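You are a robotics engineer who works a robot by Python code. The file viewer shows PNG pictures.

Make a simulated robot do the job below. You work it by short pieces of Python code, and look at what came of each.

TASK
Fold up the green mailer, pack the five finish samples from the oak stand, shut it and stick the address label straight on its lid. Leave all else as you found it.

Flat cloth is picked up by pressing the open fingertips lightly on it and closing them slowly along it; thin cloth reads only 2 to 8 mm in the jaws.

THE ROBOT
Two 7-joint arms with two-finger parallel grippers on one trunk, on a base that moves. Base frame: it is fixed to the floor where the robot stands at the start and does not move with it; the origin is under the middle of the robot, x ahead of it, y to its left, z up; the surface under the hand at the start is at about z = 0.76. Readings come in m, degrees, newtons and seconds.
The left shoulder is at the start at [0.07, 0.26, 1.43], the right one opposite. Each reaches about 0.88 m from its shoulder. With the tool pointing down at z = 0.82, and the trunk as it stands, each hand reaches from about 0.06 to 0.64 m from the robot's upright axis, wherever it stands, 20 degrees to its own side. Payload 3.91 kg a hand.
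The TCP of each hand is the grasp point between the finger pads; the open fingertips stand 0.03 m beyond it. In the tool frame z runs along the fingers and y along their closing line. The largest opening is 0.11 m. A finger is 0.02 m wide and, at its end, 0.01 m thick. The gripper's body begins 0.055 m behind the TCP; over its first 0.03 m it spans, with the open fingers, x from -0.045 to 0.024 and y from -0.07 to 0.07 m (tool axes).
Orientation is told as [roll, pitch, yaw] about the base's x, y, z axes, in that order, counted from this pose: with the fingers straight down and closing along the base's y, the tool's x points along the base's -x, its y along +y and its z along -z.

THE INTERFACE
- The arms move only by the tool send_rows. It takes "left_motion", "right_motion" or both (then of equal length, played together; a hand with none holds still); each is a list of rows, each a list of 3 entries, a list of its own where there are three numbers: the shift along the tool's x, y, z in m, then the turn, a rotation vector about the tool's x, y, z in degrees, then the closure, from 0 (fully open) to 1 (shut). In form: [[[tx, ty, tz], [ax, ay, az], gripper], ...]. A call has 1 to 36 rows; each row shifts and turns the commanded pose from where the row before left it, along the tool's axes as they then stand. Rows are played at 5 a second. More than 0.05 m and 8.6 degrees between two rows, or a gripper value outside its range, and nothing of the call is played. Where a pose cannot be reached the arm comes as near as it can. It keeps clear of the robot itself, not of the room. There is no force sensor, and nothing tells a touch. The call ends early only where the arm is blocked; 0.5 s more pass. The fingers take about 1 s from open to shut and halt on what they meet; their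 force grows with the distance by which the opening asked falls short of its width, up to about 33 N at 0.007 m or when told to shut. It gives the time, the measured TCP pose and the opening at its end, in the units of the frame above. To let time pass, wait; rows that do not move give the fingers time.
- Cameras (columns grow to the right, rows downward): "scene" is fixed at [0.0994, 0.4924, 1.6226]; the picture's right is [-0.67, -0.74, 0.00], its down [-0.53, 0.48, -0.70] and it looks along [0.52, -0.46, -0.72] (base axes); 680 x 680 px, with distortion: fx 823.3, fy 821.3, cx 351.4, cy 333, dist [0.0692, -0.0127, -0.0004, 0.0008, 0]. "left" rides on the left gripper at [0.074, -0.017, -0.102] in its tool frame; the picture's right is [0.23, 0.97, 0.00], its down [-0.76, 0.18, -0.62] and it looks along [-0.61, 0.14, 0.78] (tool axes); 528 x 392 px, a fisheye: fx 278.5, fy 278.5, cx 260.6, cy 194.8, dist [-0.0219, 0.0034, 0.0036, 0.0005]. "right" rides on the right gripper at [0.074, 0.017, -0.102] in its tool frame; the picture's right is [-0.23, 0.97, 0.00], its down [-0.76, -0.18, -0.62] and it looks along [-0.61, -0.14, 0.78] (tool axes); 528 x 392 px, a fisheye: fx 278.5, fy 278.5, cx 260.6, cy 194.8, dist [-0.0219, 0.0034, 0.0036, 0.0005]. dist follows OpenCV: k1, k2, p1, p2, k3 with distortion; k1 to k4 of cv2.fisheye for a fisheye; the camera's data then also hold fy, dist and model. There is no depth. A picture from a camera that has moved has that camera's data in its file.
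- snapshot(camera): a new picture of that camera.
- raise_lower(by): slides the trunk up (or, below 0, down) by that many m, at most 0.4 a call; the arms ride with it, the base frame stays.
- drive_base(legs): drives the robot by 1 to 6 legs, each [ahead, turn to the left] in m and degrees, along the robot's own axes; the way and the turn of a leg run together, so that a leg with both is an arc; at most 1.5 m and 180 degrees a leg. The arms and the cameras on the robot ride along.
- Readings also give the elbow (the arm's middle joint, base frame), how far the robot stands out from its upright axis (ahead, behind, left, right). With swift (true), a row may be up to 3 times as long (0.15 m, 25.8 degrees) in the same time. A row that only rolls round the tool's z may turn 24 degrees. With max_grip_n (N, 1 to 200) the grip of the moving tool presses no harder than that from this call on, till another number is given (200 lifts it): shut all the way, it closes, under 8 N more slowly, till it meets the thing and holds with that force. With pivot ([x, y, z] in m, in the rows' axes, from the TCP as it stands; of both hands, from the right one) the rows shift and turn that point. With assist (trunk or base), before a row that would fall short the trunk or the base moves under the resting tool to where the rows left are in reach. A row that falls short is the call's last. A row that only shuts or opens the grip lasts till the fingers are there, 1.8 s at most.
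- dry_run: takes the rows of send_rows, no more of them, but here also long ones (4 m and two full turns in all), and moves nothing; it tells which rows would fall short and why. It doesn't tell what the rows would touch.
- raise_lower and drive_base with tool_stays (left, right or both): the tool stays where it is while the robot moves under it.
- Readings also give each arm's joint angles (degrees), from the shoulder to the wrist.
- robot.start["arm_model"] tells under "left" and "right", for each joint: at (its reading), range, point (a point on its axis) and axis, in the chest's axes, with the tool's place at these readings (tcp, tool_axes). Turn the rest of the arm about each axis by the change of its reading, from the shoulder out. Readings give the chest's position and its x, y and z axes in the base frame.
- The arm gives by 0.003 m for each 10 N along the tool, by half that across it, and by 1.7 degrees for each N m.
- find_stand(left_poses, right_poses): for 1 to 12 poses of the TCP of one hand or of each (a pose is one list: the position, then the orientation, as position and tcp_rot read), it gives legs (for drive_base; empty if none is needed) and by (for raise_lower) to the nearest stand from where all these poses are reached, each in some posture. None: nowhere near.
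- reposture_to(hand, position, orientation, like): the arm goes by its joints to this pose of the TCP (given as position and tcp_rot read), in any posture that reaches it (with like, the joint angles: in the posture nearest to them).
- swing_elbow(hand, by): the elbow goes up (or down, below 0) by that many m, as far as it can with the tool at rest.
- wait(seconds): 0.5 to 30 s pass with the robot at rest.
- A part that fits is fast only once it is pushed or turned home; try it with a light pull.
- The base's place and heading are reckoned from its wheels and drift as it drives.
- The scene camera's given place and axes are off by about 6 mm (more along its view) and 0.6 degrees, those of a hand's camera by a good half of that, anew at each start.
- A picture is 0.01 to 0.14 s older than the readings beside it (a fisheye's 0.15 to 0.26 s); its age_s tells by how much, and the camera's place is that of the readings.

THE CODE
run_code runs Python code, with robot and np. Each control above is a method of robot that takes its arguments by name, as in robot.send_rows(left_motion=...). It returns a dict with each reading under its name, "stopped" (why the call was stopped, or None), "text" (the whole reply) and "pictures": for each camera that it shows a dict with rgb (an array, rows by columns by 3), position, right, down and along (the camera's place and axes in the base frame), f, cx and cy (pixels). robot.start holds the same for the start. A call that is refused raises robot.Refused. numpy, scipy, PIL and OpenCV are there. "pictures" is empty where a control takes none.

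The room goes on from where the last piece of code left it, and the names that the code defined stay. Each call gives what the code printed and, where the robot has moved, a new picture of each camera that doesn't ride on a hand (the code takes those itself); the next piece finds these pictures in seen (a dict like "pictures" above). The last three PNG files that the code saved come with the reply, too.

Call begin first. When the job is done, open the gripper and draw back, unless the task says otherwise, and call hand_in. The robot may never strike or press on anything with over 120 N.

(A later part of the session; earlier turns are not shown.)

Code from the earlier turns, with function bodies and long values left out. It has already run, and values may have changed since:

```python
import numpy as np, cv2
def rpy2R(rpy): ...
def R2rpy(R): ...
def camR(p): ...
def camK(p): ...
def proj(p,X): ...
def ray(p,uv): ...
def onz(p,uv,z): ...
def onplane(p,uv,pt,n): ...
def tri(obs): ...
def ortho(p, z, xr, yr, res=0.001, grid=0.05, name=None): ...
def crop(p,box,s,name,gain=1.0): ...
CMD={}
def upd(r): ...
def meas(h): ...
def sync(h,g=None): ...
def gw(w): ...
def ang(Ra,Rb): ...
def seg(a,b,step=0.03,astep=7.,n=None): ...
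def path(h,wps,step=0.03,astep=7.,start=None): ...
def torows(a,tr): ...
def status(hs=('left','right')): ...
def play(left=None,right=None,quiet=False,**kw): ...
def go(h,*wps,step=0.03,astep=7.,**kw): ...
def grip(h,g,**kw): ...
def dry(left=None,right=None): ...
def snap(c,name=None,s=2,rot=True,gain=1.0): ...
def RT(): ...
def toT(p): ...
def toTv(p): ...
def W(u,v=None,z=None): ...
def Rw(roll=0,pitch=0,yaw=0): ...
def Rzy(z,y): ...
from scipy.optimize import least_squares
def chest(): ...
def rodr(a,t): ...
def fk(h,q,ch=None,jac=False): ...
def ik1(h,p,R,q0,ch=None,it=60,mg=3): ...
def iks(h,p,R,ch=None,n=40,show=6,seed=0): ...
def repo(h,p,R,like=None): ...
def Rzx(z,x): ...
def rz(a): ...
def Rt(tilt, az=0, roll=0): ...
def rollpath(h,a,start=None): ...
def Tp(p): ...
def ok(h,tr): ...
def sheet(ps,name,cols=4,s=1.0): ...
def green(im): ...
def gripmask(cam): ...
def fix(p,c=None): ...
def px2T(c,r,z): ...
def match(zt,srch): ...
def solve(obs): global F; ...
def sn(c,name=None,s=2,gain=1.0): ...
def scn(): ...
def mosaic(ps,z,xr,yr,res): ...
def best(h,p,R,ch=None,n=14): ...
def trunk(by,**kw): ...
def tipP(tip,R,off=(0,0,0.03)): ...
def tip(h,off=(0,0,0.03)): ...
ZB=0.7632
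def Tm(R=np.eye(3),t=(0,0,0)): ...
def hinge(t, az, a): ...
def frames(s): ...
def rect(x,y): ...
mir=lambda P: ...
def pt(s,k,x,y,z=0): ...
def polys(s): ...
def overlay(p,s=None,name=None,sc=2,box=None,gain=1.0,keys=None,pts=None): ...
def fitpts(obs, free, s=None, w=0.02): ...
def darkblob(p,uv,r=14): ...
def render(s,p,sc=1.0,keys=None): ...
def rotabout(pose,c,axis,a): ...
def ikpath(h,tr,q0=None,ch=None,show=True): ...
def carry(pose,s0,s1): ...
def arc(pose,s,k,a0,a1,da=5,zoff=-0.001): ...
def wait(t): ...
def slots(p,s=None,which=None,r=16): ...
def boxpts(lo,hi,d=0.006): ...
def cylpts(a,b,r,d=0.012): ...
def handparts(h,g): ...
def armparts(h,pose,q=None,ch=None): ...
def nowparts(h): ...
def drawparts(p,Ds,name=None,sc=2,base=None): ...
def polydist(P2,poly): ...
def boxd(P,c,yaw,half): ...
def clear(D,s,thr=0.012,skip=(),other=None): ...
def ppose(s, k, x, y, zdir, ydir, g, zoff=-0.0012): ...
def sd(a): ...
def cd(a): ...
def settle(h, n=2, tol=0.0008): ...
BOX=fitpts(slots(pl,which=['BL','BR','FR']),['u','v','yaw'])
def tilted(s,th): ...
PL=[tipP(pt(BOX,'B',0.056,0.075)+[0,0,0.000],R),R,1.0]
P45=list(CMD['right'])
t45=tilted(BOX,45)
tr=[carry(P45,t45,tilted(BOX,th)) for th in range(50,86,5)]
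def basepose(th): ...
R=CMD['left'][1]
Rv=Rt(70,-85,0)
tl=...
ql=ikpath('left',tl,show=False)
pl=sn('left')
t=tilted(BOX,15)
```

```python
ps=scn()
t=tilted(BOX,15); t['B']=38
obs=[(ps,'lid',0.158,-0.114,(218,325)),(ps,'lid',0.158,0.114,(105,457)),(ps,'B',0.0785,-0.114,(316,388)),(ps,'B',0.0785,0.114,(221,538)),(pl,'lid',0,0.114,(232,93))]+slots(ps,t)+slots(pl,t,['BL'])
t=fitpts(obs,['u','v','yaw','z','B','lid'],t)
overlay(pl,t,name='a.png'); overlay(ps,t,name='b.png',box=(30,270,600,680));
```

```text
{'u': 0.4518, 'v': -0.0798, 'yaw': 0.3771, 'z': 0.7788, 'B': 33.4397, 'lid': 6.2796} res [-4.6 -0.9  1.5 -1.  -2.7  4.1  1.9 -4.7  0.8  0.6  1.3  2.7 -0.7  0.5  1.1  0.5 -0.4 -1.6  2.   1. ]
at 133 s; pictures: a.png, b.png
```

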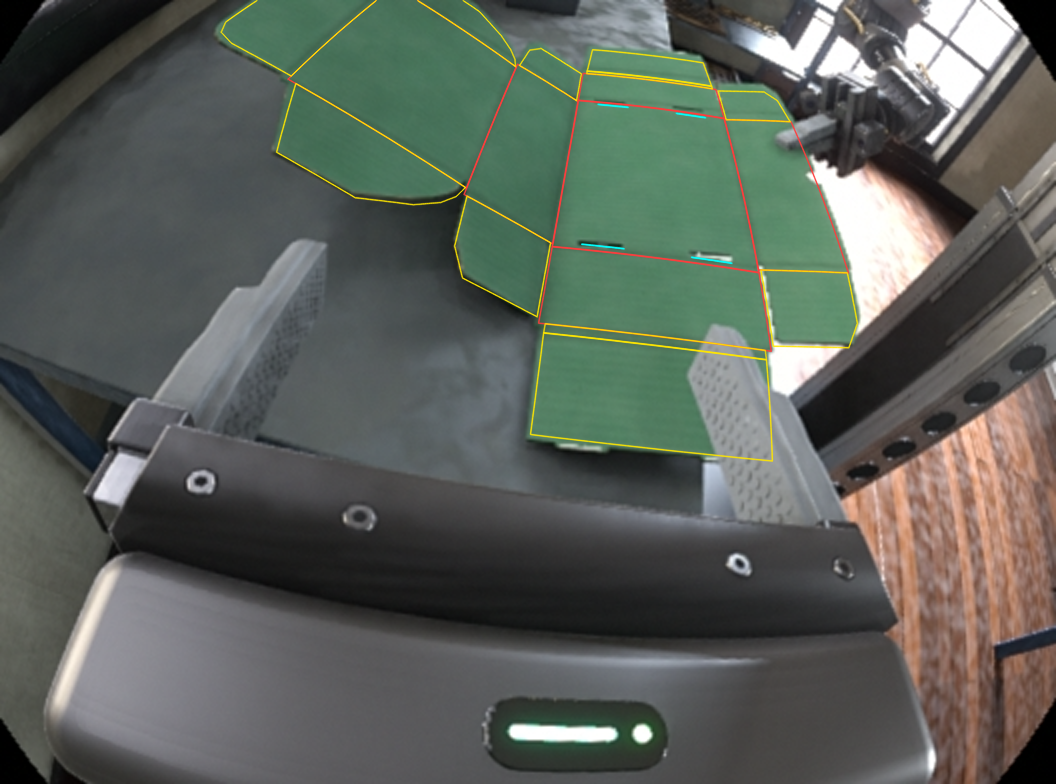

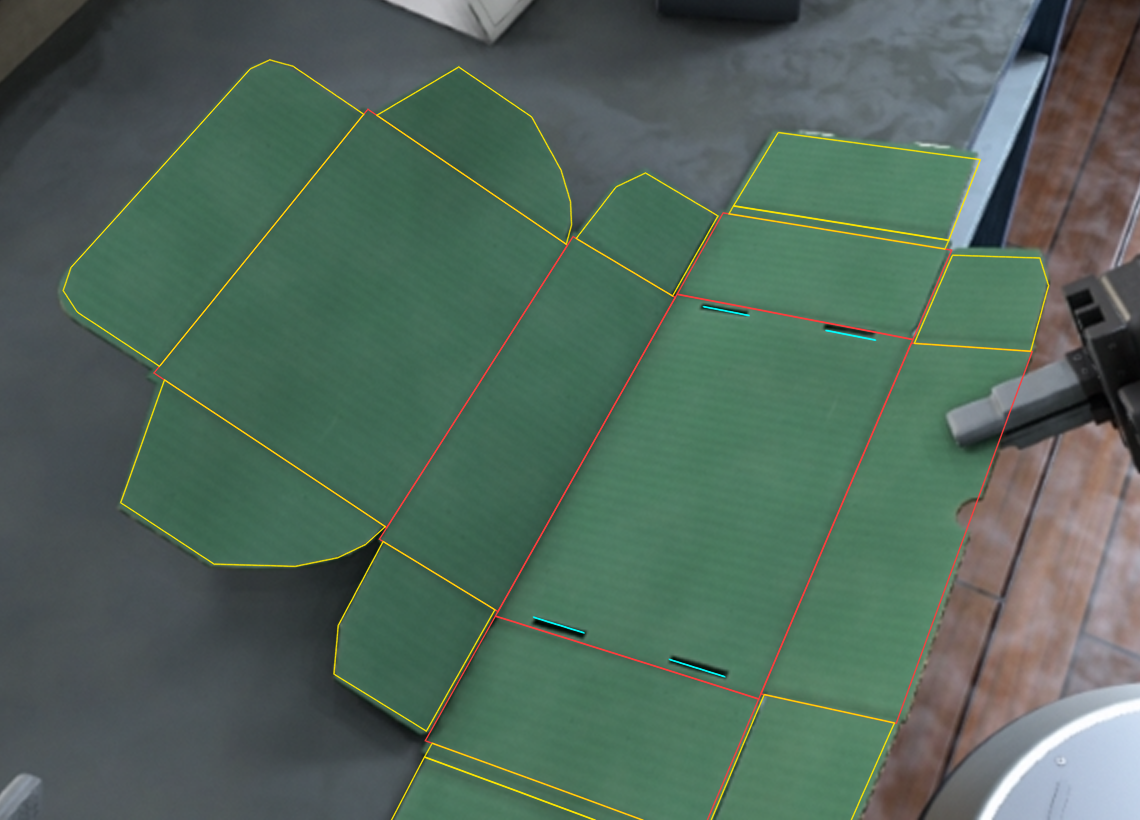

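```python
BOX['B']=0
def shifted(P,d): return [P[0]+W(d),P[1],P[2]]
tr=[basepose(th) for th in range(20,51,5)]
tr+=seg(tr[-1],shifted(tr[-1],(-0.075,0,0)),0.01)
if ok('right',tr): play(right=tr)
BOX['u']-=0.075; P45=shifted(P45,(-0.075,0,0)); t45=tilted(BOX,45)
pl=sn('left'); ps=sn('scene'); t=tilted(BOX,50)
overlay(pl,t,name='a.png'); overlay(ps,t,name='b.png',box=(30,270,600,680));
```

```text
right meas [ 0.3205 -0.1419  0.9568] err [-0.0009  0.0002  0.0001] ang 0.4 w 0.0029 q [74.1, 9.6, -114.3, 138.7, -51.9, -70.8, 93.3] elb [ 0.4359 -0.4459  1.1855]
at 136 s; pictures: scene, a.png, b.png
```

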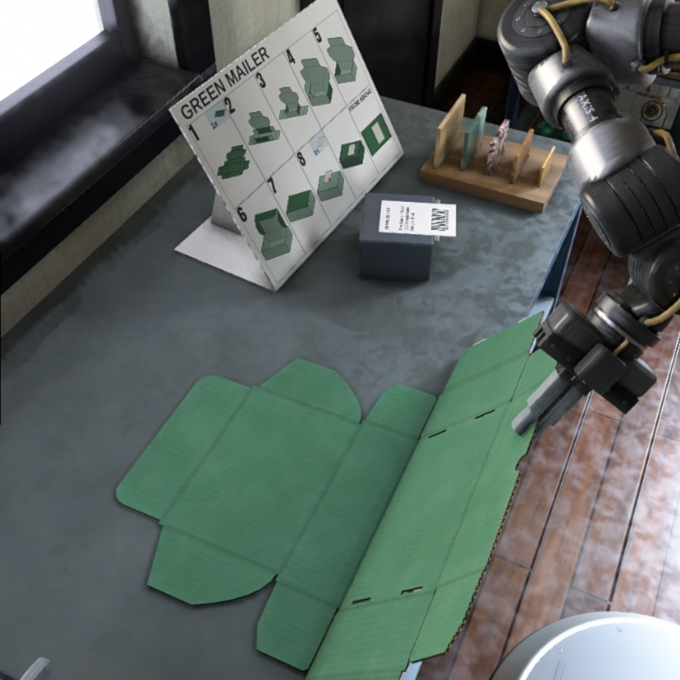

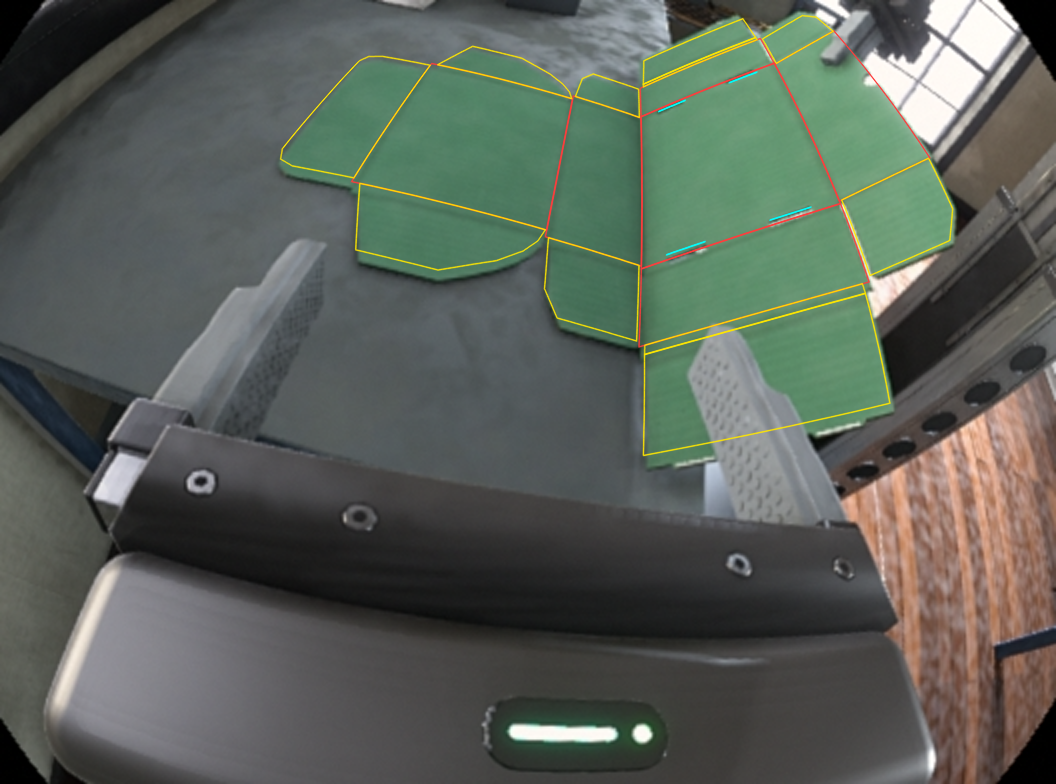

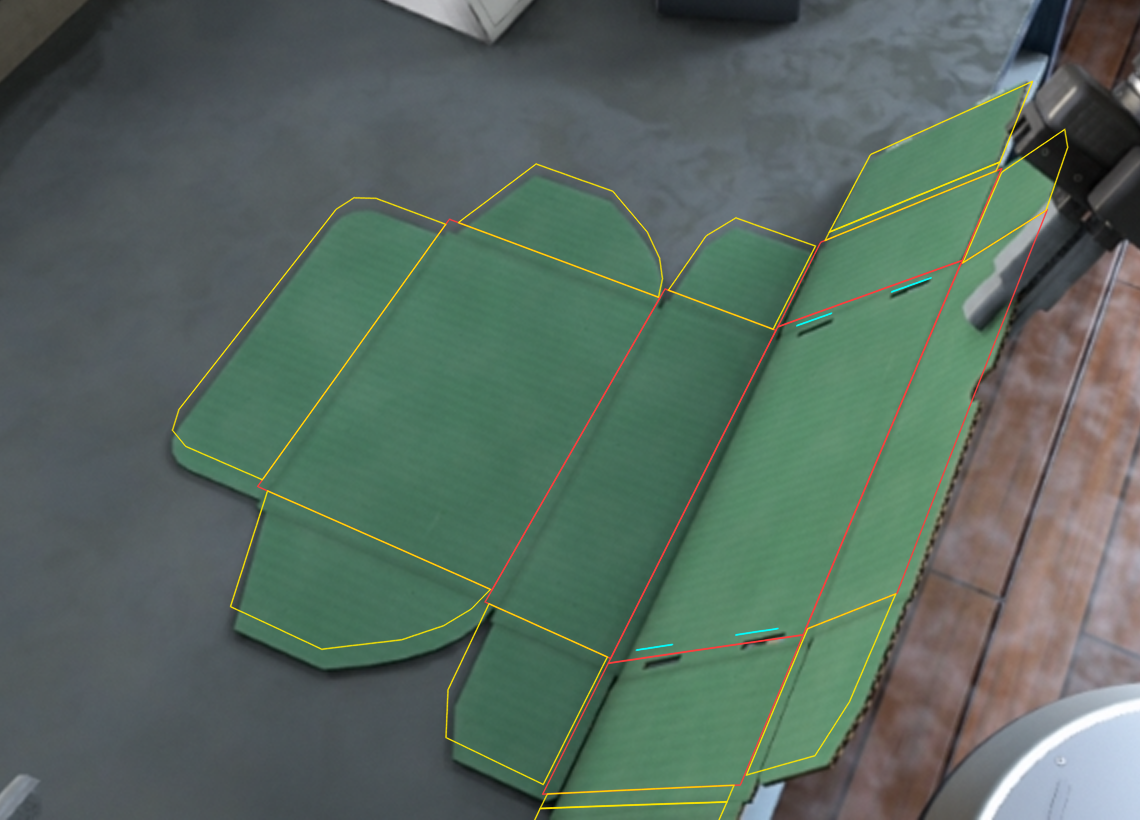

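```python
def fitf(obs,free,s,fn=lambda s:s,w=0.02):
    s=dict(s); sc=np.array([0.001 if k in('u','v','z') else 1. for k in free]); x0=np.array([s[k] for k in free])
    def res(x):
        t=dict(s); t.update(zip(free,x0+x*sc)); T=frames(fn(t))
        return np.r_[np.concatenate([proj(p,(T[k]@[a,b,0,1])[:3])[0]-uv for p,k,a,b,uv in obs]),w*x]
    r=least_squares(res,np.zeros(len(free))); s.update(zip(free,x0+r.x*sc))
    print({k:round(float(s[k]),4) for k in free},'res',np.round(r.fun[:2*len(obs)],1)); return s
o=lambda x,y:(30+x/2-0.25,270+y/2-0.25)
obs=[(ps,'DR',0.07,0.128,o(536,178)),(ps,'DL',0.07,-0.128,o(237,628)),(ps,'DL',0.07,-0.068,o(326,666)),(pl,'DL',0.07,-0.128,(179.5,129.5)),(pl,'DL',0.07,-0.068,(220,138.5)),(ps,'base',0.043,0.119,o(662,662)),(ps,'base',0.043,-0.119,o(815,328)),(ps,'base',-0.043,-0.119,o(908,290))]
BOX=fitf(obs,['u','v','yaw','th'],dict(BOX,th=50),lambda s:tilted(s,s['th']))
P45=list(CMD['right']); t45=tilted(BOX,BOX['th'])
R=Rt(25,-100,-90); PL=[tipP(pt(BOX,'B',0.058,0.075)+[0,0,0.000],R),R,1.0]
tl=path('left',[(tipP((0.55,0.12,0.88),Rt(45,-95,-60)),Rt(45,-95,-60),1.0),(PL[0]+[0,0,0.02],R)])
ql=ikpath('left',tl); DL=armparts('left',PL,ql[-1][0])
for th in (50,70,80,85): print(th,clear(DL,tilted(BOX,th),0.02,skip=[('f','B'),('f','table'),('f','lid'),('f','DL')]))
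ok('left',tl)
```

```text
{'u': 0.3716, 'v': -0.0738, 'yaw': 0.8109, 'th': 52.4584} res [-0.1 -2.  -2.1 -1.5 -0.3  0.7  1.1  0.5  2.7  1.7 -1.5 -0.2  0.4  0.1  0.8 -0.4]
0 True [  69.   56. -108.   56.  -18.   72. -135.] [0.3  0.41 1.2 ]
2 True [  71.   56. -107.   65.  -25.   60. -126.] [0.3  0.41 1.21]
4 True [  72.   55. -105.   71.  -31.   49. -115.] [0.31 0.4  1.22]
6 True [  73.   52. -104.   74.  -37.   42. -103.] [0.33 0.39 1.22]
8 True [  74.   48. -103.   75.  -43.   37.  -91.] [0.35 0.37 1.21]
10 True [  71.   45. -100.   81.  -43.   23.  -78.] [0.36 0.35 1.2 ]
12 True [  68.   39. -100.   84.  -45.   11.  -65.] [0.37 0.33 1.18]
14 True [  66.   32. -100.   82.  -49.    3.  -53.] [0.39 0.28 1.16]
50 []
70 []
80 []
85 []
at 136 s; pictures: scene
```

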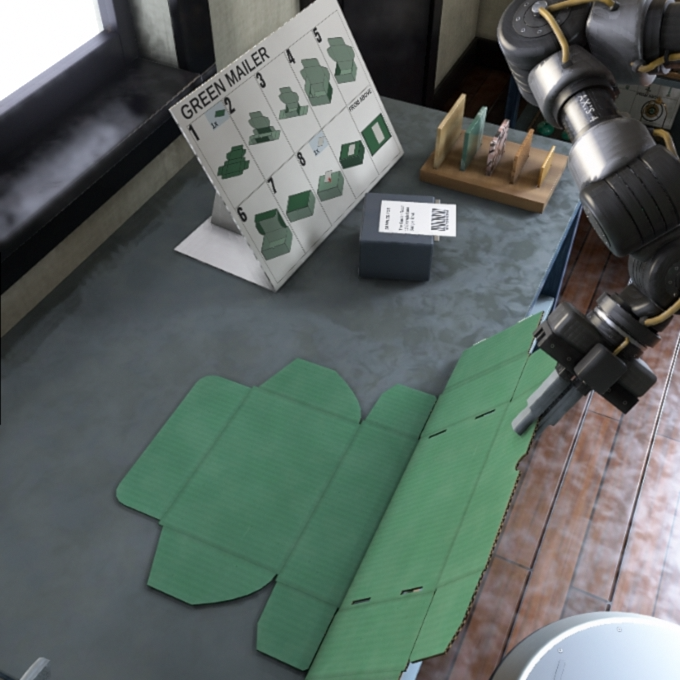

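```python
play(left=tl,quiet=True); go('left',PL,step=0.005); print(tip('left'))
tr=[basepose(th) for th in range(55,86,5)]
play(right=tr)
go('right',shifted(CMD['right'],(0,0,-0.0012)))
R=CMD['left'][1]; Rv=Rt(70,-85,0)
tl=path('left',[(CMD['left'][0]+W(0.02,0.005,0.02),R),(tipP((0.58,0.14,0.86),Rt(45,-100,-80)),Rt(45,-100,-80)),(tipP((0.56,0.28,0.92),Rt(60,-95,-60)),Rt(60,-95,-60)),(tipP((0.52,0.30,0.93),Rv),Rv,0.0)])
ql=ikpath('left',tl,show=False); t=tilted(BOX,85); bad=False
for P,(q,o_) in zip(tl,ql):
    c=clear(armparts('left',P,q),t,0.012,skip=[('f','B'),('f','table'),('f','lid')])
    if c or not o_: print(o_,c); bad=True
if not bad and ok('left',tl): play(left=tl)
pl=sn('left'); overlay(pl,t,name='a.png');
```

```text
left meas [0.5097 0.0145 0.7936] err [-0.0026 -0.0012  0.0032] ang 0.6 w 0.0 q [64.9, 30.2, -101.0, 78.7, -47.8, 4.3, -54.9] elb [0.3861 0.2748 1.1518]
[0.5072 0.002  0.7665]
right meas [ 0.4426 -0.1395  0.9979] err [-0.0038  0.0008  0.0002] ang 0.6 w 0.0029 q [83.4, 21.3, -98.3, 111.1, -47.7, -4.0, 84.8] elb [ 0.4338 -0.5197  1.2566]
right meas [ 0.4426 -0.1399  0.9974] err [-0.0037  0.0005  0.0009] ang 0.6 w 0.0029 q [83.2, 21.5, -98.3, 111.1, -47.6, -4.0, 84.6] elb [ 0.4328 -0.5191  1.2508]
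left meas [0.5175 0.3273 0.9409] err [-0.     -0.0008  0.0006] ang 0.6 w 0.11 q [66.1, 59.5, -112.1, 51.2, -4.4, 83.2, -134.6] elb [0.2747 0.4245 1.2019]
at 149 s; pictures: scene, a.png
```

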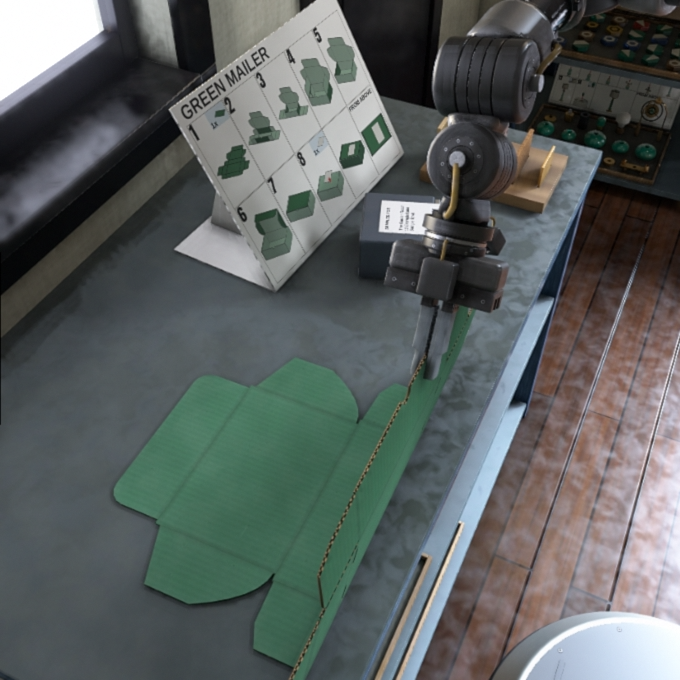

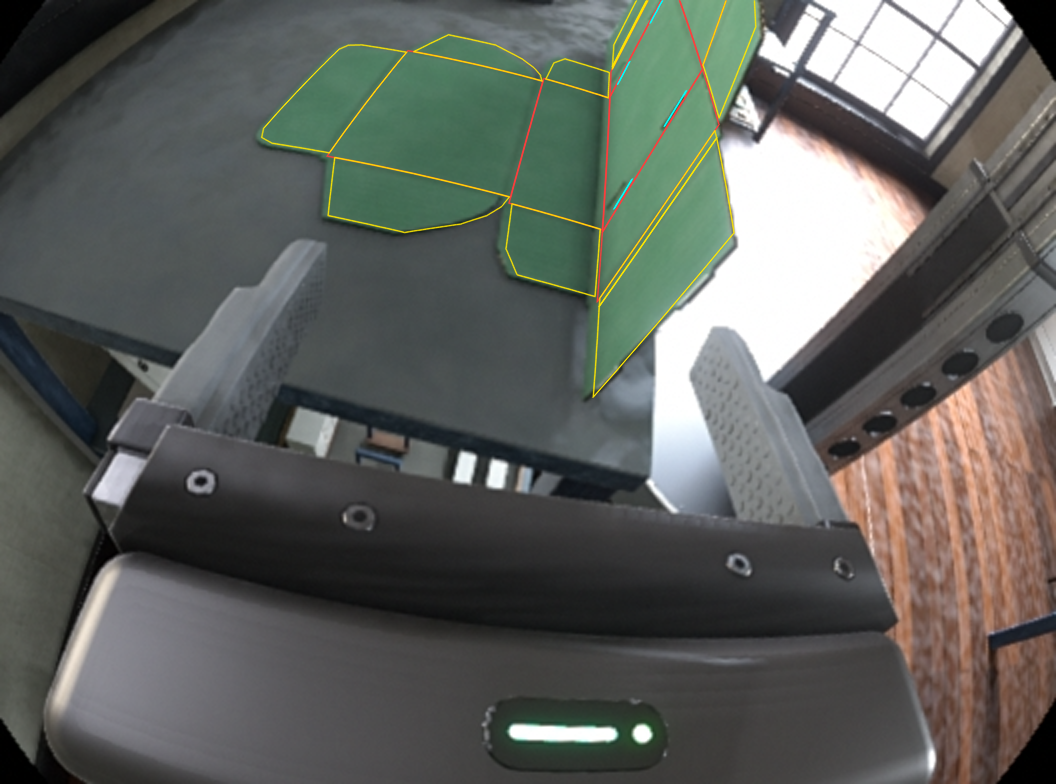

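```python
def carryk(pose,s0,s1,k):
    A=frames(s1)[k]@np.linalg.inv(frames(s0)[k])
    return [W(A[:3,:3]@toT(pose[0])+A[:3,3]),RT()@A[:3,:3]@RT().T@pose[1],pose[2]]
BOX['u']+=0.002
P85=list(CMD['right']); t85=tilted(BOX,85)
def bp(th,dF=0): return carryk(P85,t85,tilted(dict(BOX,F=BOX['F']+dF),th),'F')
ths=[90,95,100,105,110,114,118,122]
tr=[bp(th,-(th-85)*0.3) for th in ths]
ikpath('right',tr)
if ok('right',tr):
    play(right=tr); wait(1)
t=tilted(dict(BOX,F=BOX['F']-11),122)
pl=sn('left'); overlay(pl,t,name='a.png'); ps=sn('scene'); overlay(ps,t,name='b.png',box=(30,270,600,680));
```

```text
0 True [ 84.  21. -98. 105. -48.   2.  83.] [ 0.44 -0.52  1.26]
1 True [ 84.  19. -98.  98. -49.   9.  81.] [ 0.44 -0.51  1.26]
2 True [ 84.  17. -99.  91. -50.  16.  79.] [ 0.44 -0.5   1.26]
3 True [  84.   15. -100.   83.  -51.   23.   77.] [ 0.45 -0.48  1.26]
4 True [  84.   12. -101.   74.  -52.   30.   74.] [ 0.45 -0.46  1.26]
5 True [  84.    9. -104.   66.  -53.   36.   71.] [ 0.45 -0.44  1.25]
6 True [  84.    5. -107.   56.  -54.   44.   68.] [ 0.45 -0.41  1.25]
7 True [  84.   -1. -113.   45.  -55.   54.   65.] [ 0.45 -0.38  1.25]
right meas [ 0.5767 -0.1376  0.9702] err [-0.0007  0.0009  0.007 ] ang 0.6 w 0.0029 q [84.4, -0.1, -112.1, 45.3, -55.8, 53.8, 64.6] elb [ 0.4505 -0.3836  1.2515]
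at 152 s; pictures: scene, a.png, b.png
```

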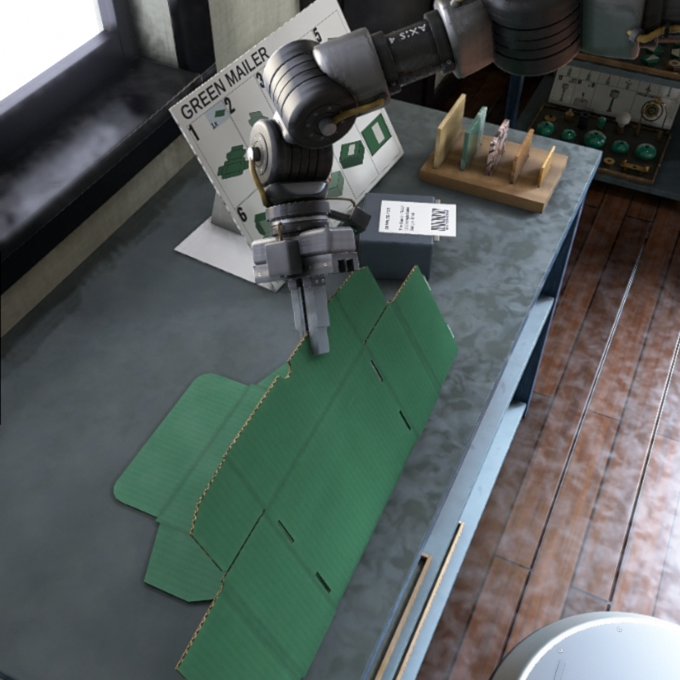

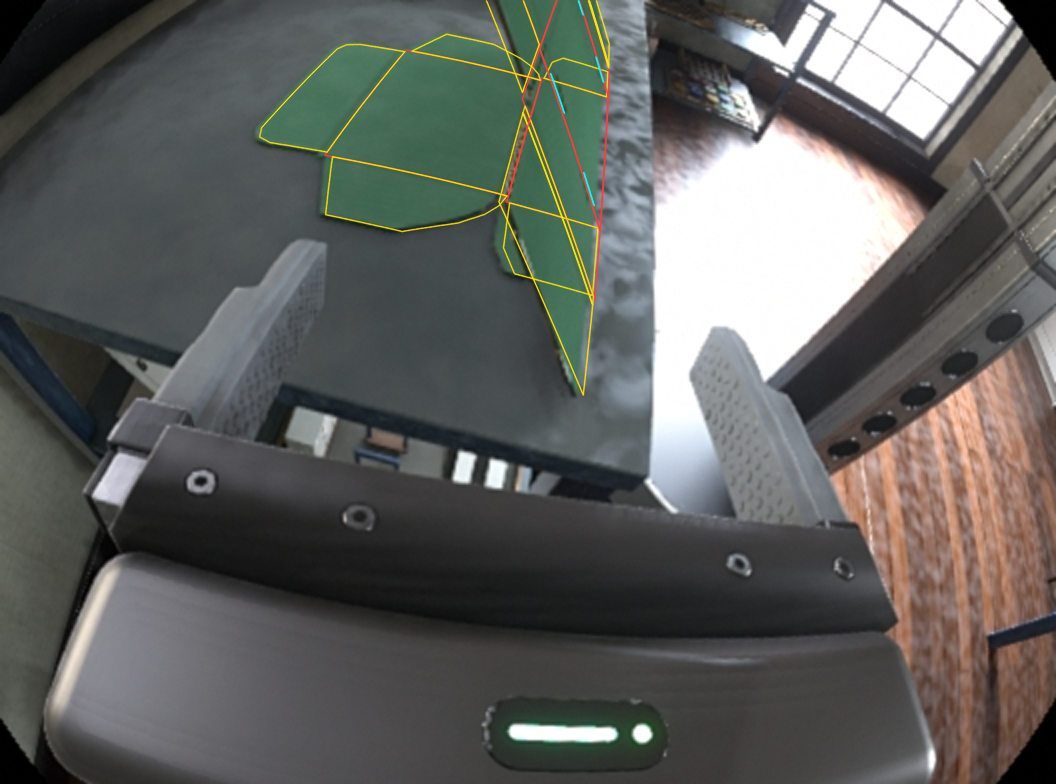

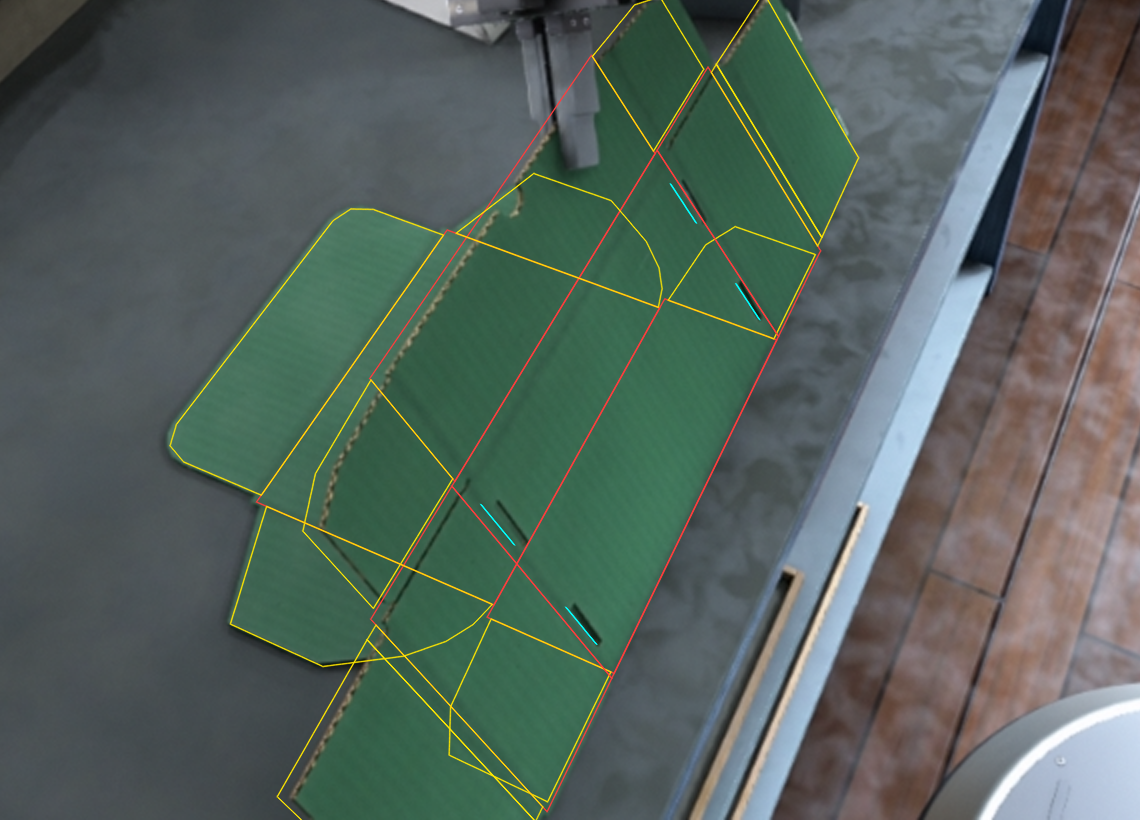

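```python
tr=[shifted(bp(th,-(th-85)*0.3),(0,0,0.002)) for th in (118,112,106,100,95,90,85)]
tr+=[shifted(bp(th),(0,0,0.002)) for th in range(80,59,-5)]
ths=list(range(55,-1,-5))
for i,th in enumerate(ths):
    f=min(1,(i+1)/9); tr.append(shifted(bp(th),(0.078*f,0,0.002 if th>0 else 0.0012)))
if ok('right',tr): play(right=tr)
BOX['u']+=0.078; BOX['B']=85
wait(1)
pl=sn('left'); overlay(pl,name='a.png'); ps=sn('scene'); overlay(ps,name='b.png',box=(30,200,600,680));
```

```text
["right hand would fall short: row 15 (row 15: the arm can't take that pose from this posture; short by 0.006 m and 2.0 degrees; another posture of the arm reaches the last pose; with assist the robot looks for a place from which the rows are in reach)"]
at 153 s; pictures: scene, a.png, b.png
```

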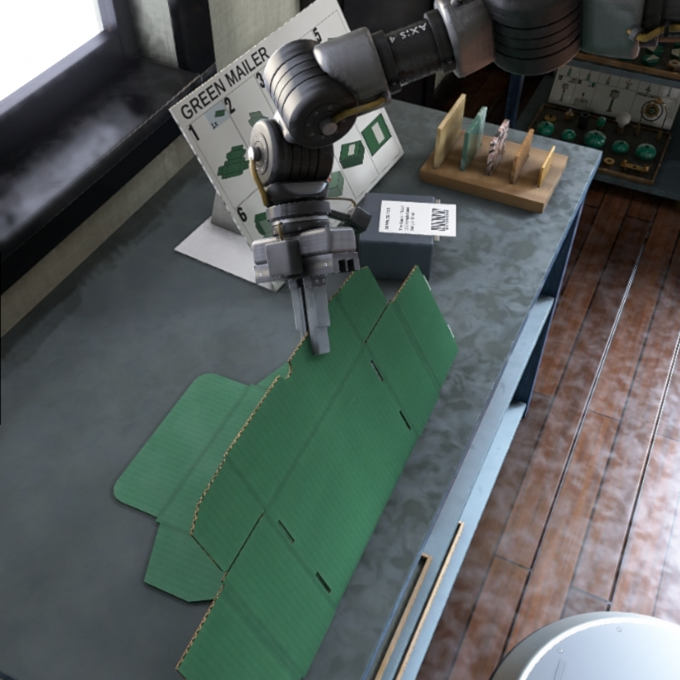

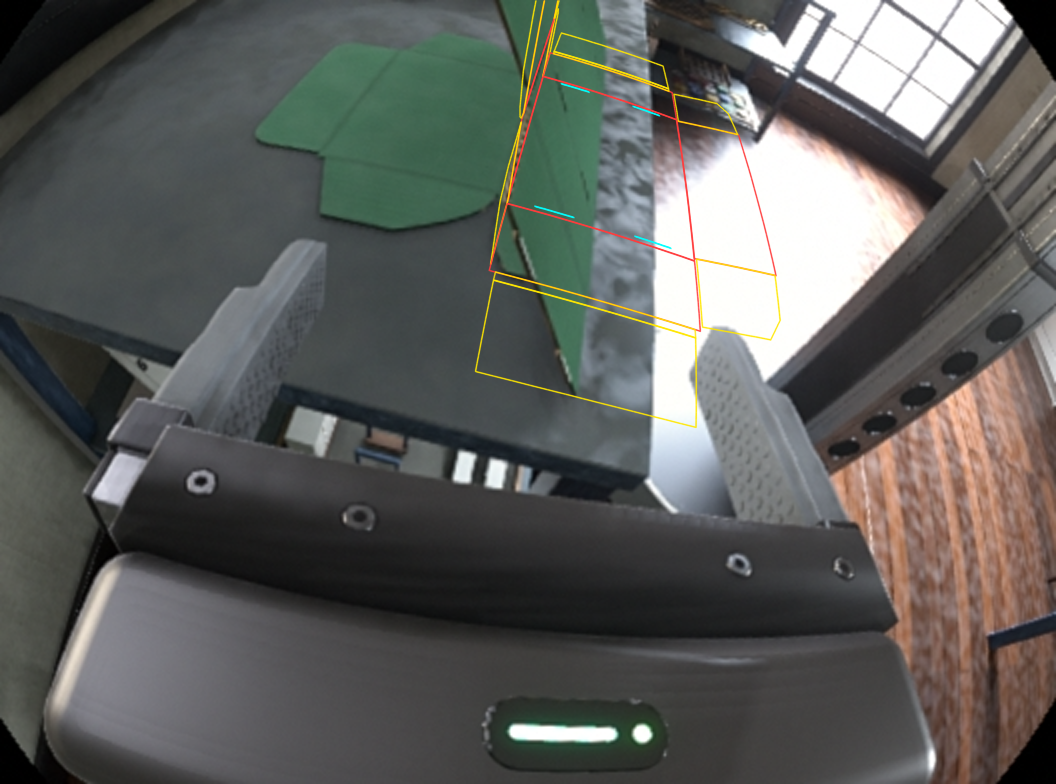

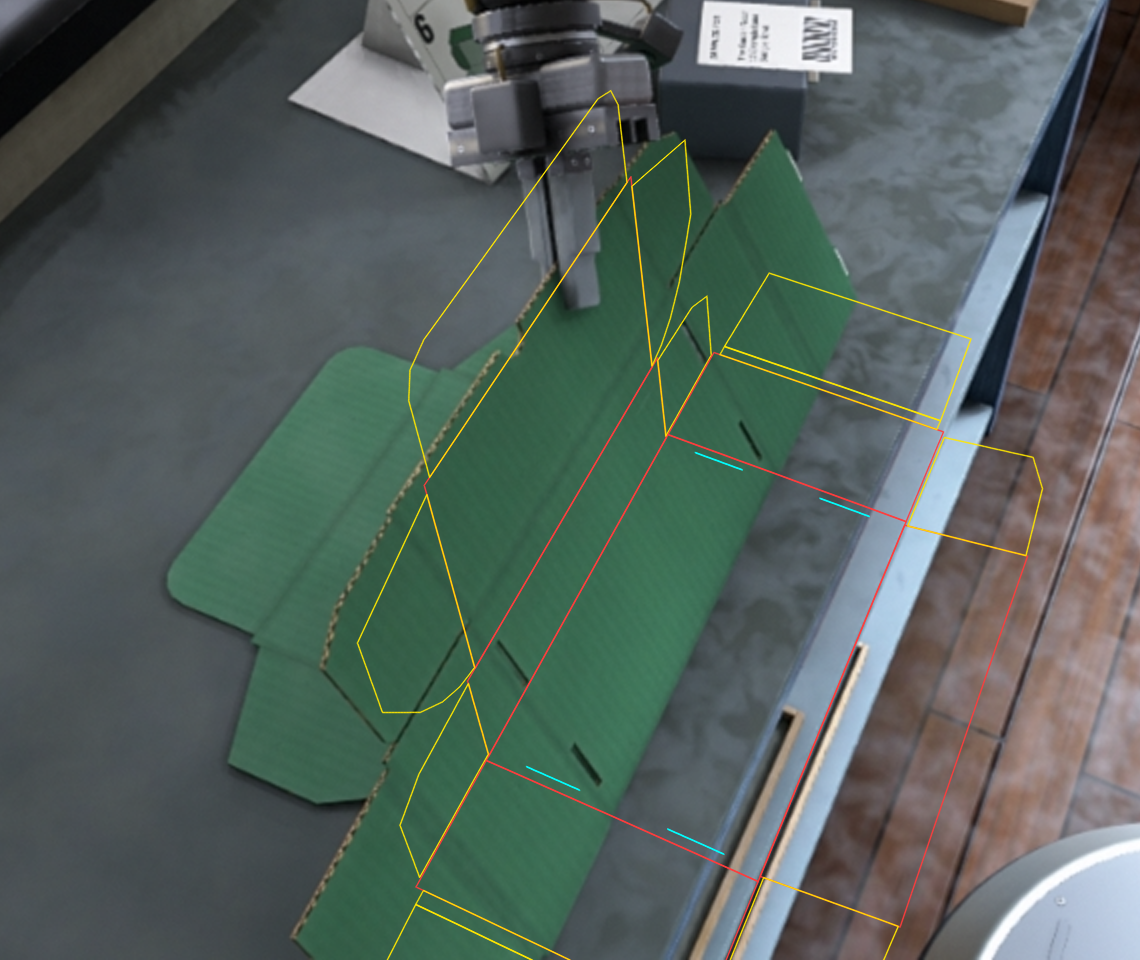

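```python
BOX['u']-=0.078; BOX['B']=0
def run(h,tr,**kw):
    for i in range(1):
        if not ok(h,tr): raise RuntimeError('dry run failed')
    return play(**{h:tr},**kw)
tr=[shifted(bp(th,-(th-85)*0.3),(0,0,0.002)) for th in (118,112,106,100,95,90,85)]
for i,th in enumerate(range(80,-1,-5)):
    f=min(1,max(0,(i-0)/6)); tr.append(shifted(bp(th),(0.078*f,0,0.003 if th>0 else 0.0012)))
run('right',tr)
BOX['u']+=0.078; BOX['B']=85
wait(1)
pl=sn('left'); overlay(pl,name='a.png'); ps=sn('scene'); overlay(ps,name='b.png',box=(30,200,600,680));
```

```text
STOP: stopped in row 15 (right hand): the arm was blocked; the commanded pose is now the measured one ['stopped in row 15 (right hand): the arm was blocked; the commanded pose is now the measured one']
right meas [ 0.3874 -0.1395  0.9701] err [0.0865 0.004  0.1951] ang 47.4 w 0.0026 q [65.0, 23.4, -100.5, 133.0, -34.5, -63.4, 55.5] elb [ 0.3953 -0.5323  1.1408]
Traceback (most recent call last):
  File "code38", line 10, in <module>
    run('right',tr)
    ~~~^^^^^^^^^^^^
  File "code38", line 6, in run
    return play(**{h:tr},**kw)
RuntimeError: stopped
at 157 s; pictures: scene
```

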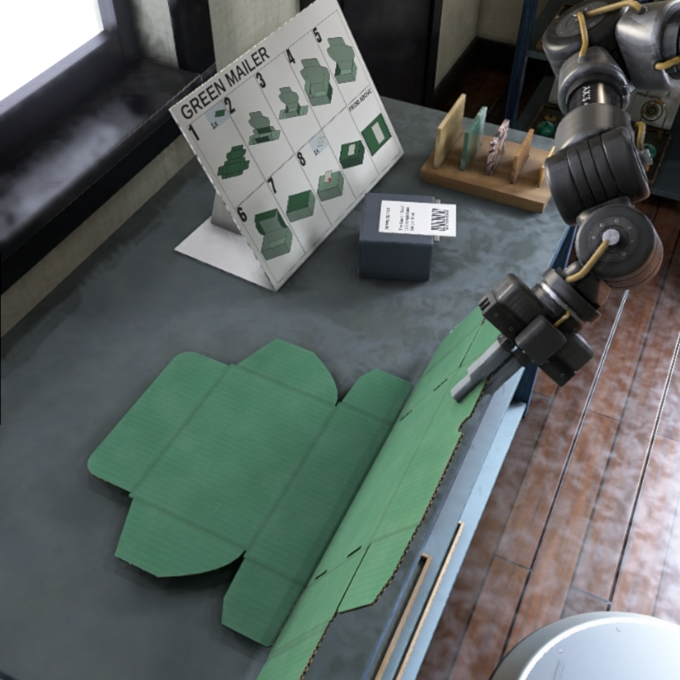

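```python
pl=sn('left'); ps=sn('scene')
print(tip('right'), R2rpy(RT().T@meas('right')[1]))
for i in (11,12,13,14): print(i,toT(tr[i][0]))
t=tilted(dict(BOX,u=BOX['u']+0.035,F=-8),66); t['B']=75
overlay(pl,t,name='a.png'); overlay(ps,t,name='b.png',box=(30,200,600,680));
```

```text
[ 0.4013 -0.1218  0.9502] [-40.4 -29.2 112. ]
11 [ 0.4007 -0.1417  0.9735]
12 [ 0.396  -0.142   0.9633]
13 [ 0.3923 -0.1422  0.9517]
14 [ 0.3767 -0.1424  0.9386]
at 157 s; pictures: a.png, b.png
```

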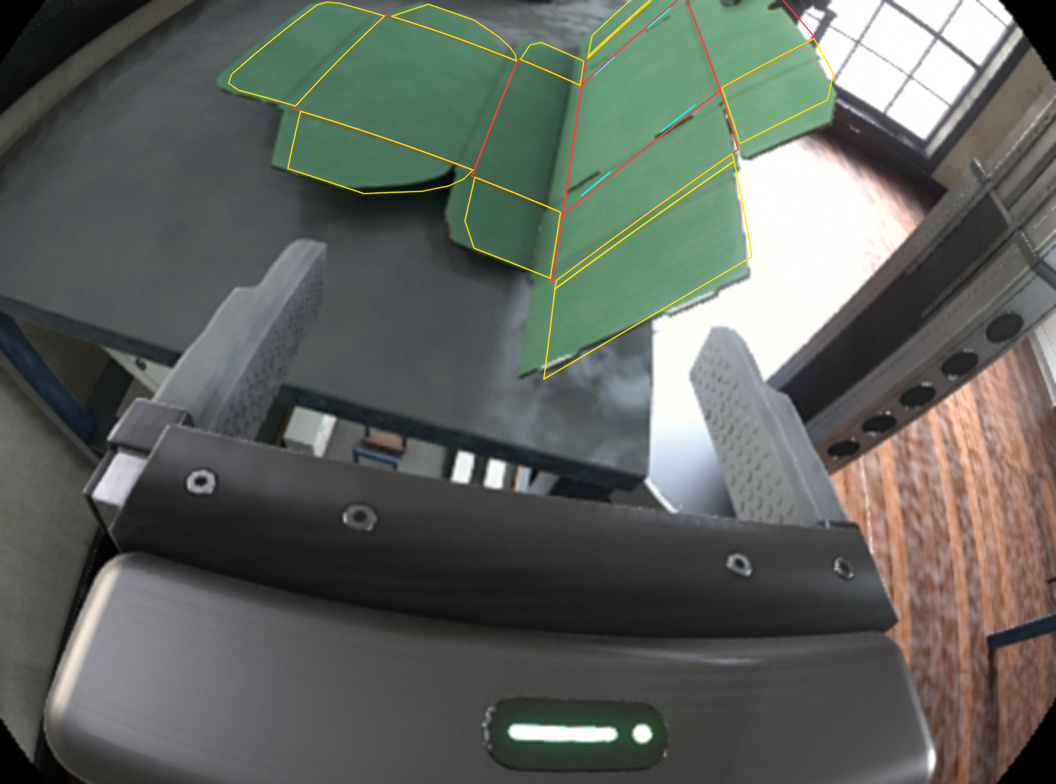

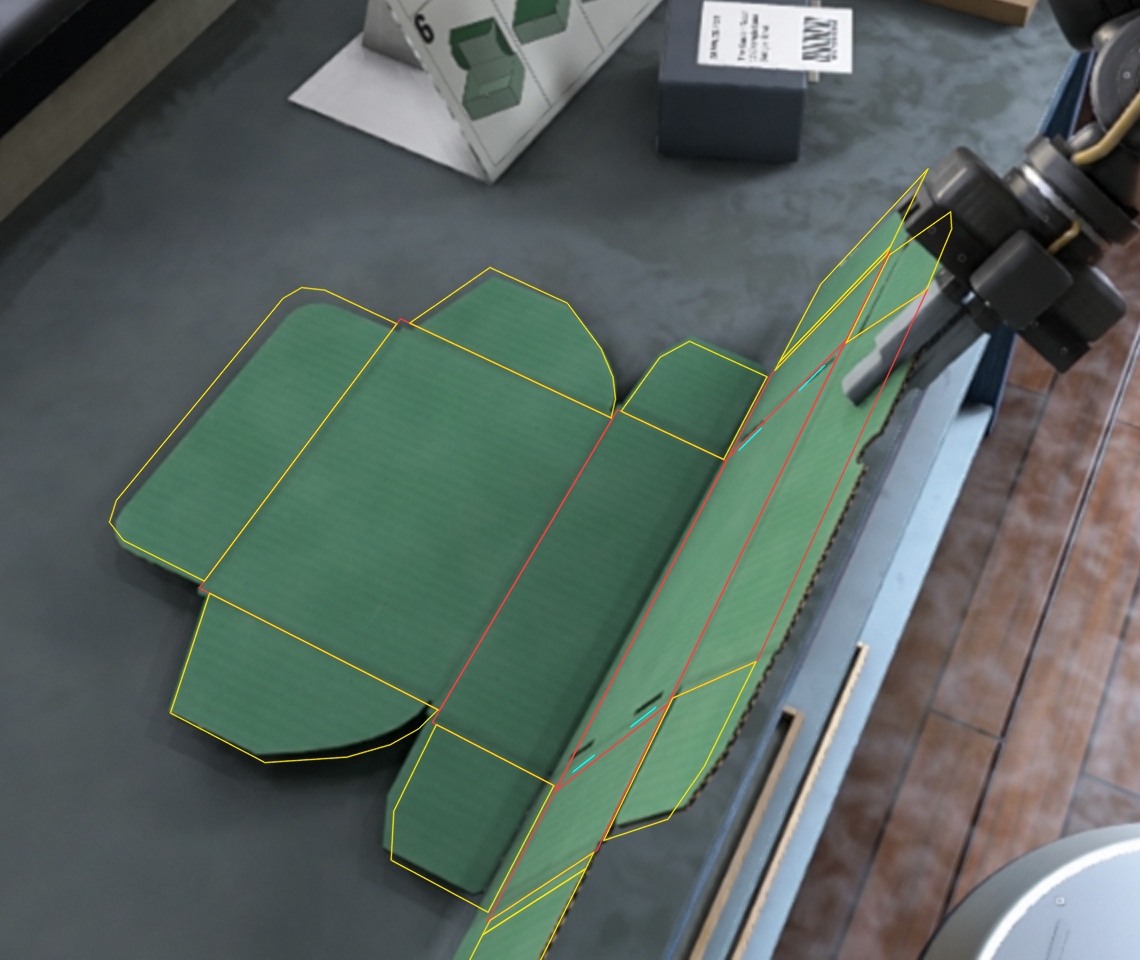

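```python
o=lambda x,y:(30+x/2-0.25,200+y/2-0.25)
h2=lambda x,y:(x/2-0.25,y/2-0.25)
obs=[(ps,'DR',0.07,0.128,o(494,276)),(ps,'DL',0.07,-0.128,o(172,710)),(ps,'DL',0.07,-0.068,o(260,754)),(pl,'DL',0.07,-0.128,h2(273,162)),(pl,'base',0.043,0.119,h2(584,181)),(pl,'base',-0.043,0.119,h2(674,125)),(ps,'base',0.043,0.119,o(580,749)),(ps,'base',-0.043,0.119,o(649,702)),(pl,'FL',0.076,0.002,h2(747,157)),(pl,'FL',0.076,0.06,h2(833,121)),(ps,'FL',0.076,0.06,o(690,808)),(ps,'BL',0.076,-0.06,o(385,845))]
S=fitf(obs,['u','v','yaw','th','B','lid','F'],dict(BOX,u=BOX['u']+0.04,th=64,B=12,lid=-8,F=-8),lambda s:tilted(s,s['th']))
t=tilted(S,S['th']); overlay(pl,t,name='a.png')
Tf=frames(t)['F']; p,R=meas('right'); print('tip in F',(tip('right')-Tf[:3,3])@Tf[:3,:3],'y in F',toT(R[:,1])@Tf[:3,:3],'z',toT(R[:,2])@Tf[:3,:3])
```

```text
{'u': 0.4178, 'v': -0.0818, 'yaw': 0.4194, 'th': 59.4152, 'B': -3.6843, 'lid': 13.5193, 'F': -3.0555} res [-3.3 -3.5 -0.8 -3.3  1.3 -0.4  4.2  6.   1.7 -1.9  1.3 -2.   0.1 -1.   2.8  4.6 -3.5 -2.9 -3.8 -4.7  0.7  5.7 -0.3  0.8]
tip in F [0.0474 0.0399 0.013 ] y in F [-0.0143 -0.0139 -0.9998] z [-0.8116 -0.5839  0.0197]
at 157 s; pictures: a.png
```

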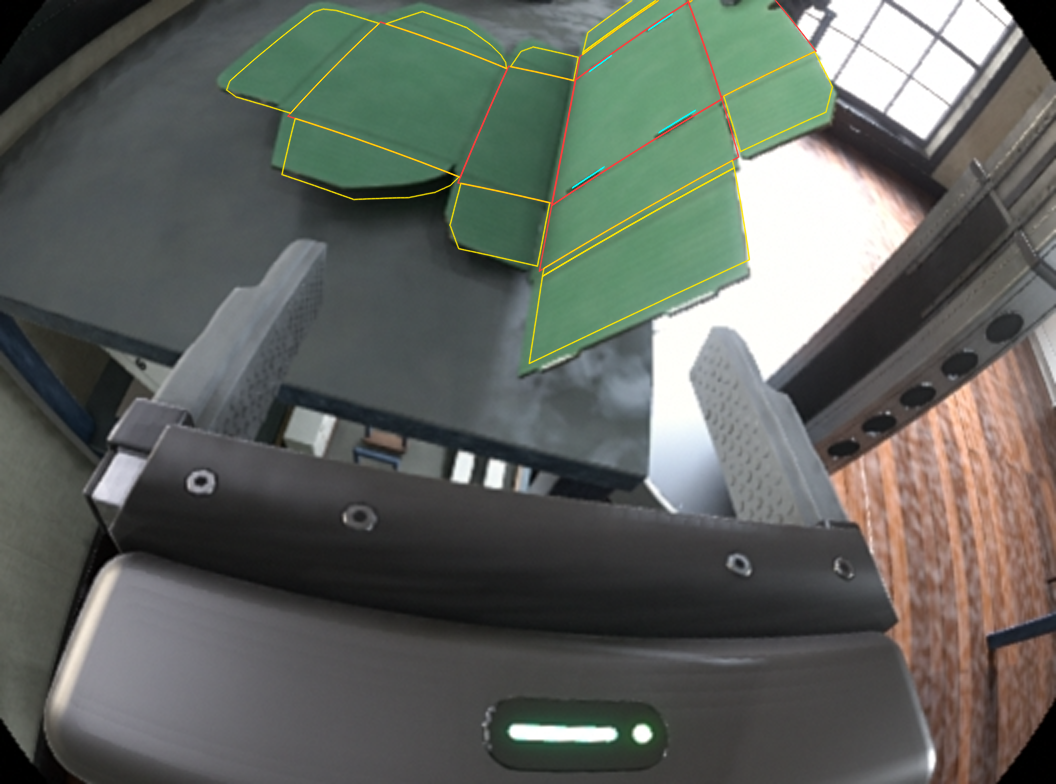

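```python
p,R=meas('right'); Rt_=RT().T@R
GR=np.c_[np.cross([0,0,-1],[-cd(35),-sd(35),0]),[0,0,-1],[-cd(35),-sd(35),0]]   # tool axes in F
RF=Rt_@GR.T; oF=tip('right')-RF@np.array([0.048,0.043,-0.0012]); print(oF,RF)
th=np.degrees(np.arcsin((oF[2]-ZB)/0.163)); wa=np.degrees(np.arcsin(RF[2,0])); print('th',th,'wall',wa,'crease U',oF[0]+0.163*cd(th))
cU=oF[0]+0.163*cd(th)
def handF(oF,wa,yaw=0.):
    RF=rz(yaw)@hinge((0,0,0),180,wa)[:3,:3]; R=RT()@RF@GR
    return [tipP(np.array(oF)+RF@np.array([0.048,0.043,-0.0012]),R),R,1.0]
tr=[]
for i,a in enumerate(np.linspace(th,15,10)):
    r_=0.167; tr.append(handF((cU-r_*cd(a),oF[1],ZB+r_*sd(a)),a+min(8,wa-th+3*i)))
run('right',tr)
pl=sn('left','a.png')
```

```text
[ 0.4293 -0.078   0.9121] [[-0.5658  0.003   0.8245]
 [-0.0168 -0.9998 -0.0079]
 [ 0.8244 -0.0183  0.5658]]
th 65.95425387456726 wall 55.524394321158006 crease U 0.4956942716243381
["right hand would fall short: row 3 (row 3: the arm can't take that pose from this posture; short by 0.007 m and 1.0 degrees; another posture of the arm reaches the last pose; with assist the robot looks for a place from which the rows are in reach)"]
Traceback (most recent call last):
  File "code41", line 13, in <module>
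    run('right',tr)
    ~~~^^^^^^^^^^^^
  File "code38", line 5, in run
    if not ok(h,tr): raise RuntimeError('dry run failed')
                     ^^^^^^^^^^^^^^^^^^^^^^^^^^^^^^^^^^^^
RuntimeError: dry run failed
at 157 s; pictures: scene
```

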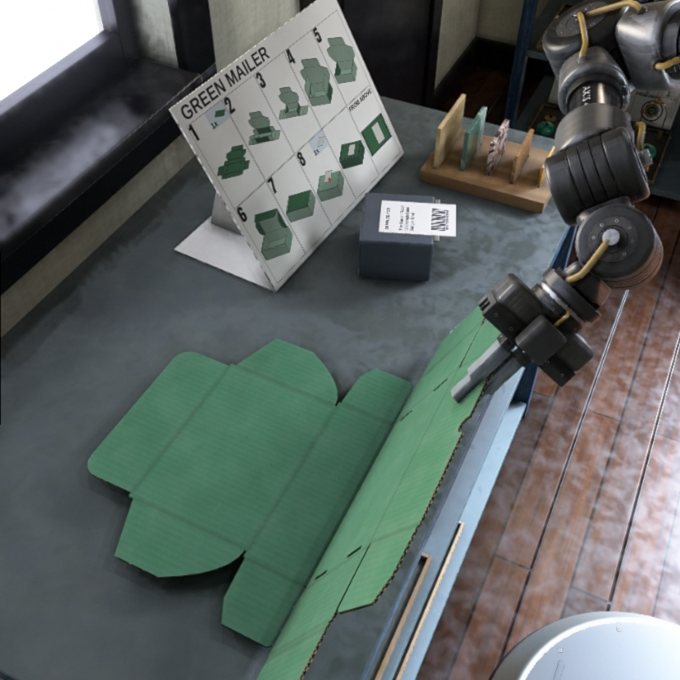

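```python
def mk(n,dF=8):
    out=[]
    for i,a in enumerate(np.linspace(th,15,n)):
        r_=0.167; out.append(handF((cU-r_*cd(a),oF[1],ZB+r_*sd(a)),a+min(dF,wa-th+0.55*(th-a))))
    return out
for q,o_ in ikpath('right',mk(10),show=False): print(o_,np.round(q))
print(ok('right',mk(24)), ok('right',mk(24,-5)))
```

```text
True [  70.   20. -103.  134.  -41.  -64.   66.]
True [ 60.  23. -99. 135. -34. -70.  50.]
True [ 16.  22. -60. 135. -25. -73.  -5.]
True [-14.   5. -36. 135. -15. -68. -53.]
True [-23.  -1. -32. 134. -11. -61. -70.]
True [-29.  -2. -31. 132.  -9. -54. -77.]
True [-32.  -1. -30. 129.  -8. -46. -82.]
True [-35.  -0. -30. 125.  -6. -34. -87.]
True [-37.   1. -30. 119.  -6. -21. -91.]
True [-37.   2. -30. 112.  -6.  -9. -94.]
["right hand would fall short: row 6 (row 6: the arm can't take that pose from this posture; short by 0.005 m and 1.0 degrees; another posture of the arm reaches the last pose; with assist the robot looks for a place from which the rows are in reach)"]
True False
at 157 s; pictures: scene
```

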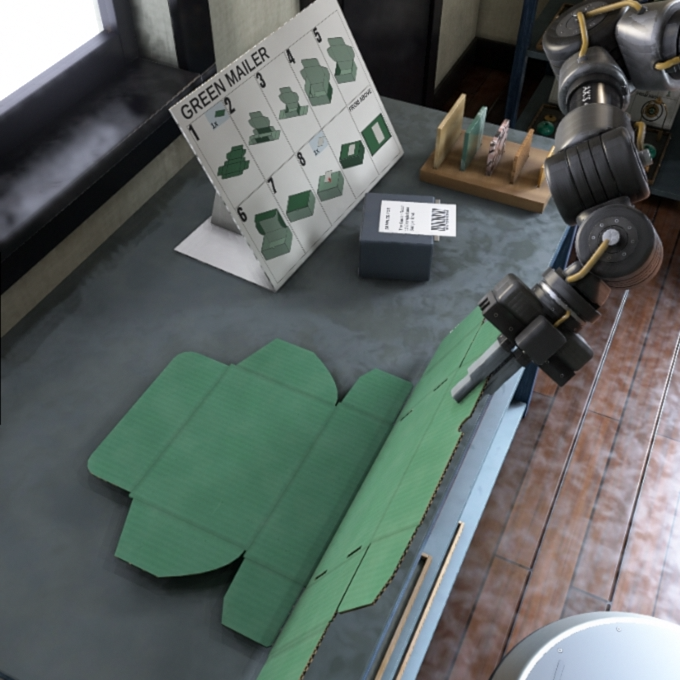

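```python
run('right',mk(30))
pl=sn('left','a.png')
```

```text
right meas [ 0.2661 -0.14    0.8362] err [-0.001  -0.0018  0.0025] ang 0.4 w 0.0026 q [-34.0, 7.0, -36.7, 112.3, 1.4, -9.0, -91.5] elb [-0.1142 -0.4326  0.9763]
at 163 s; pictures: scene, a.png
```

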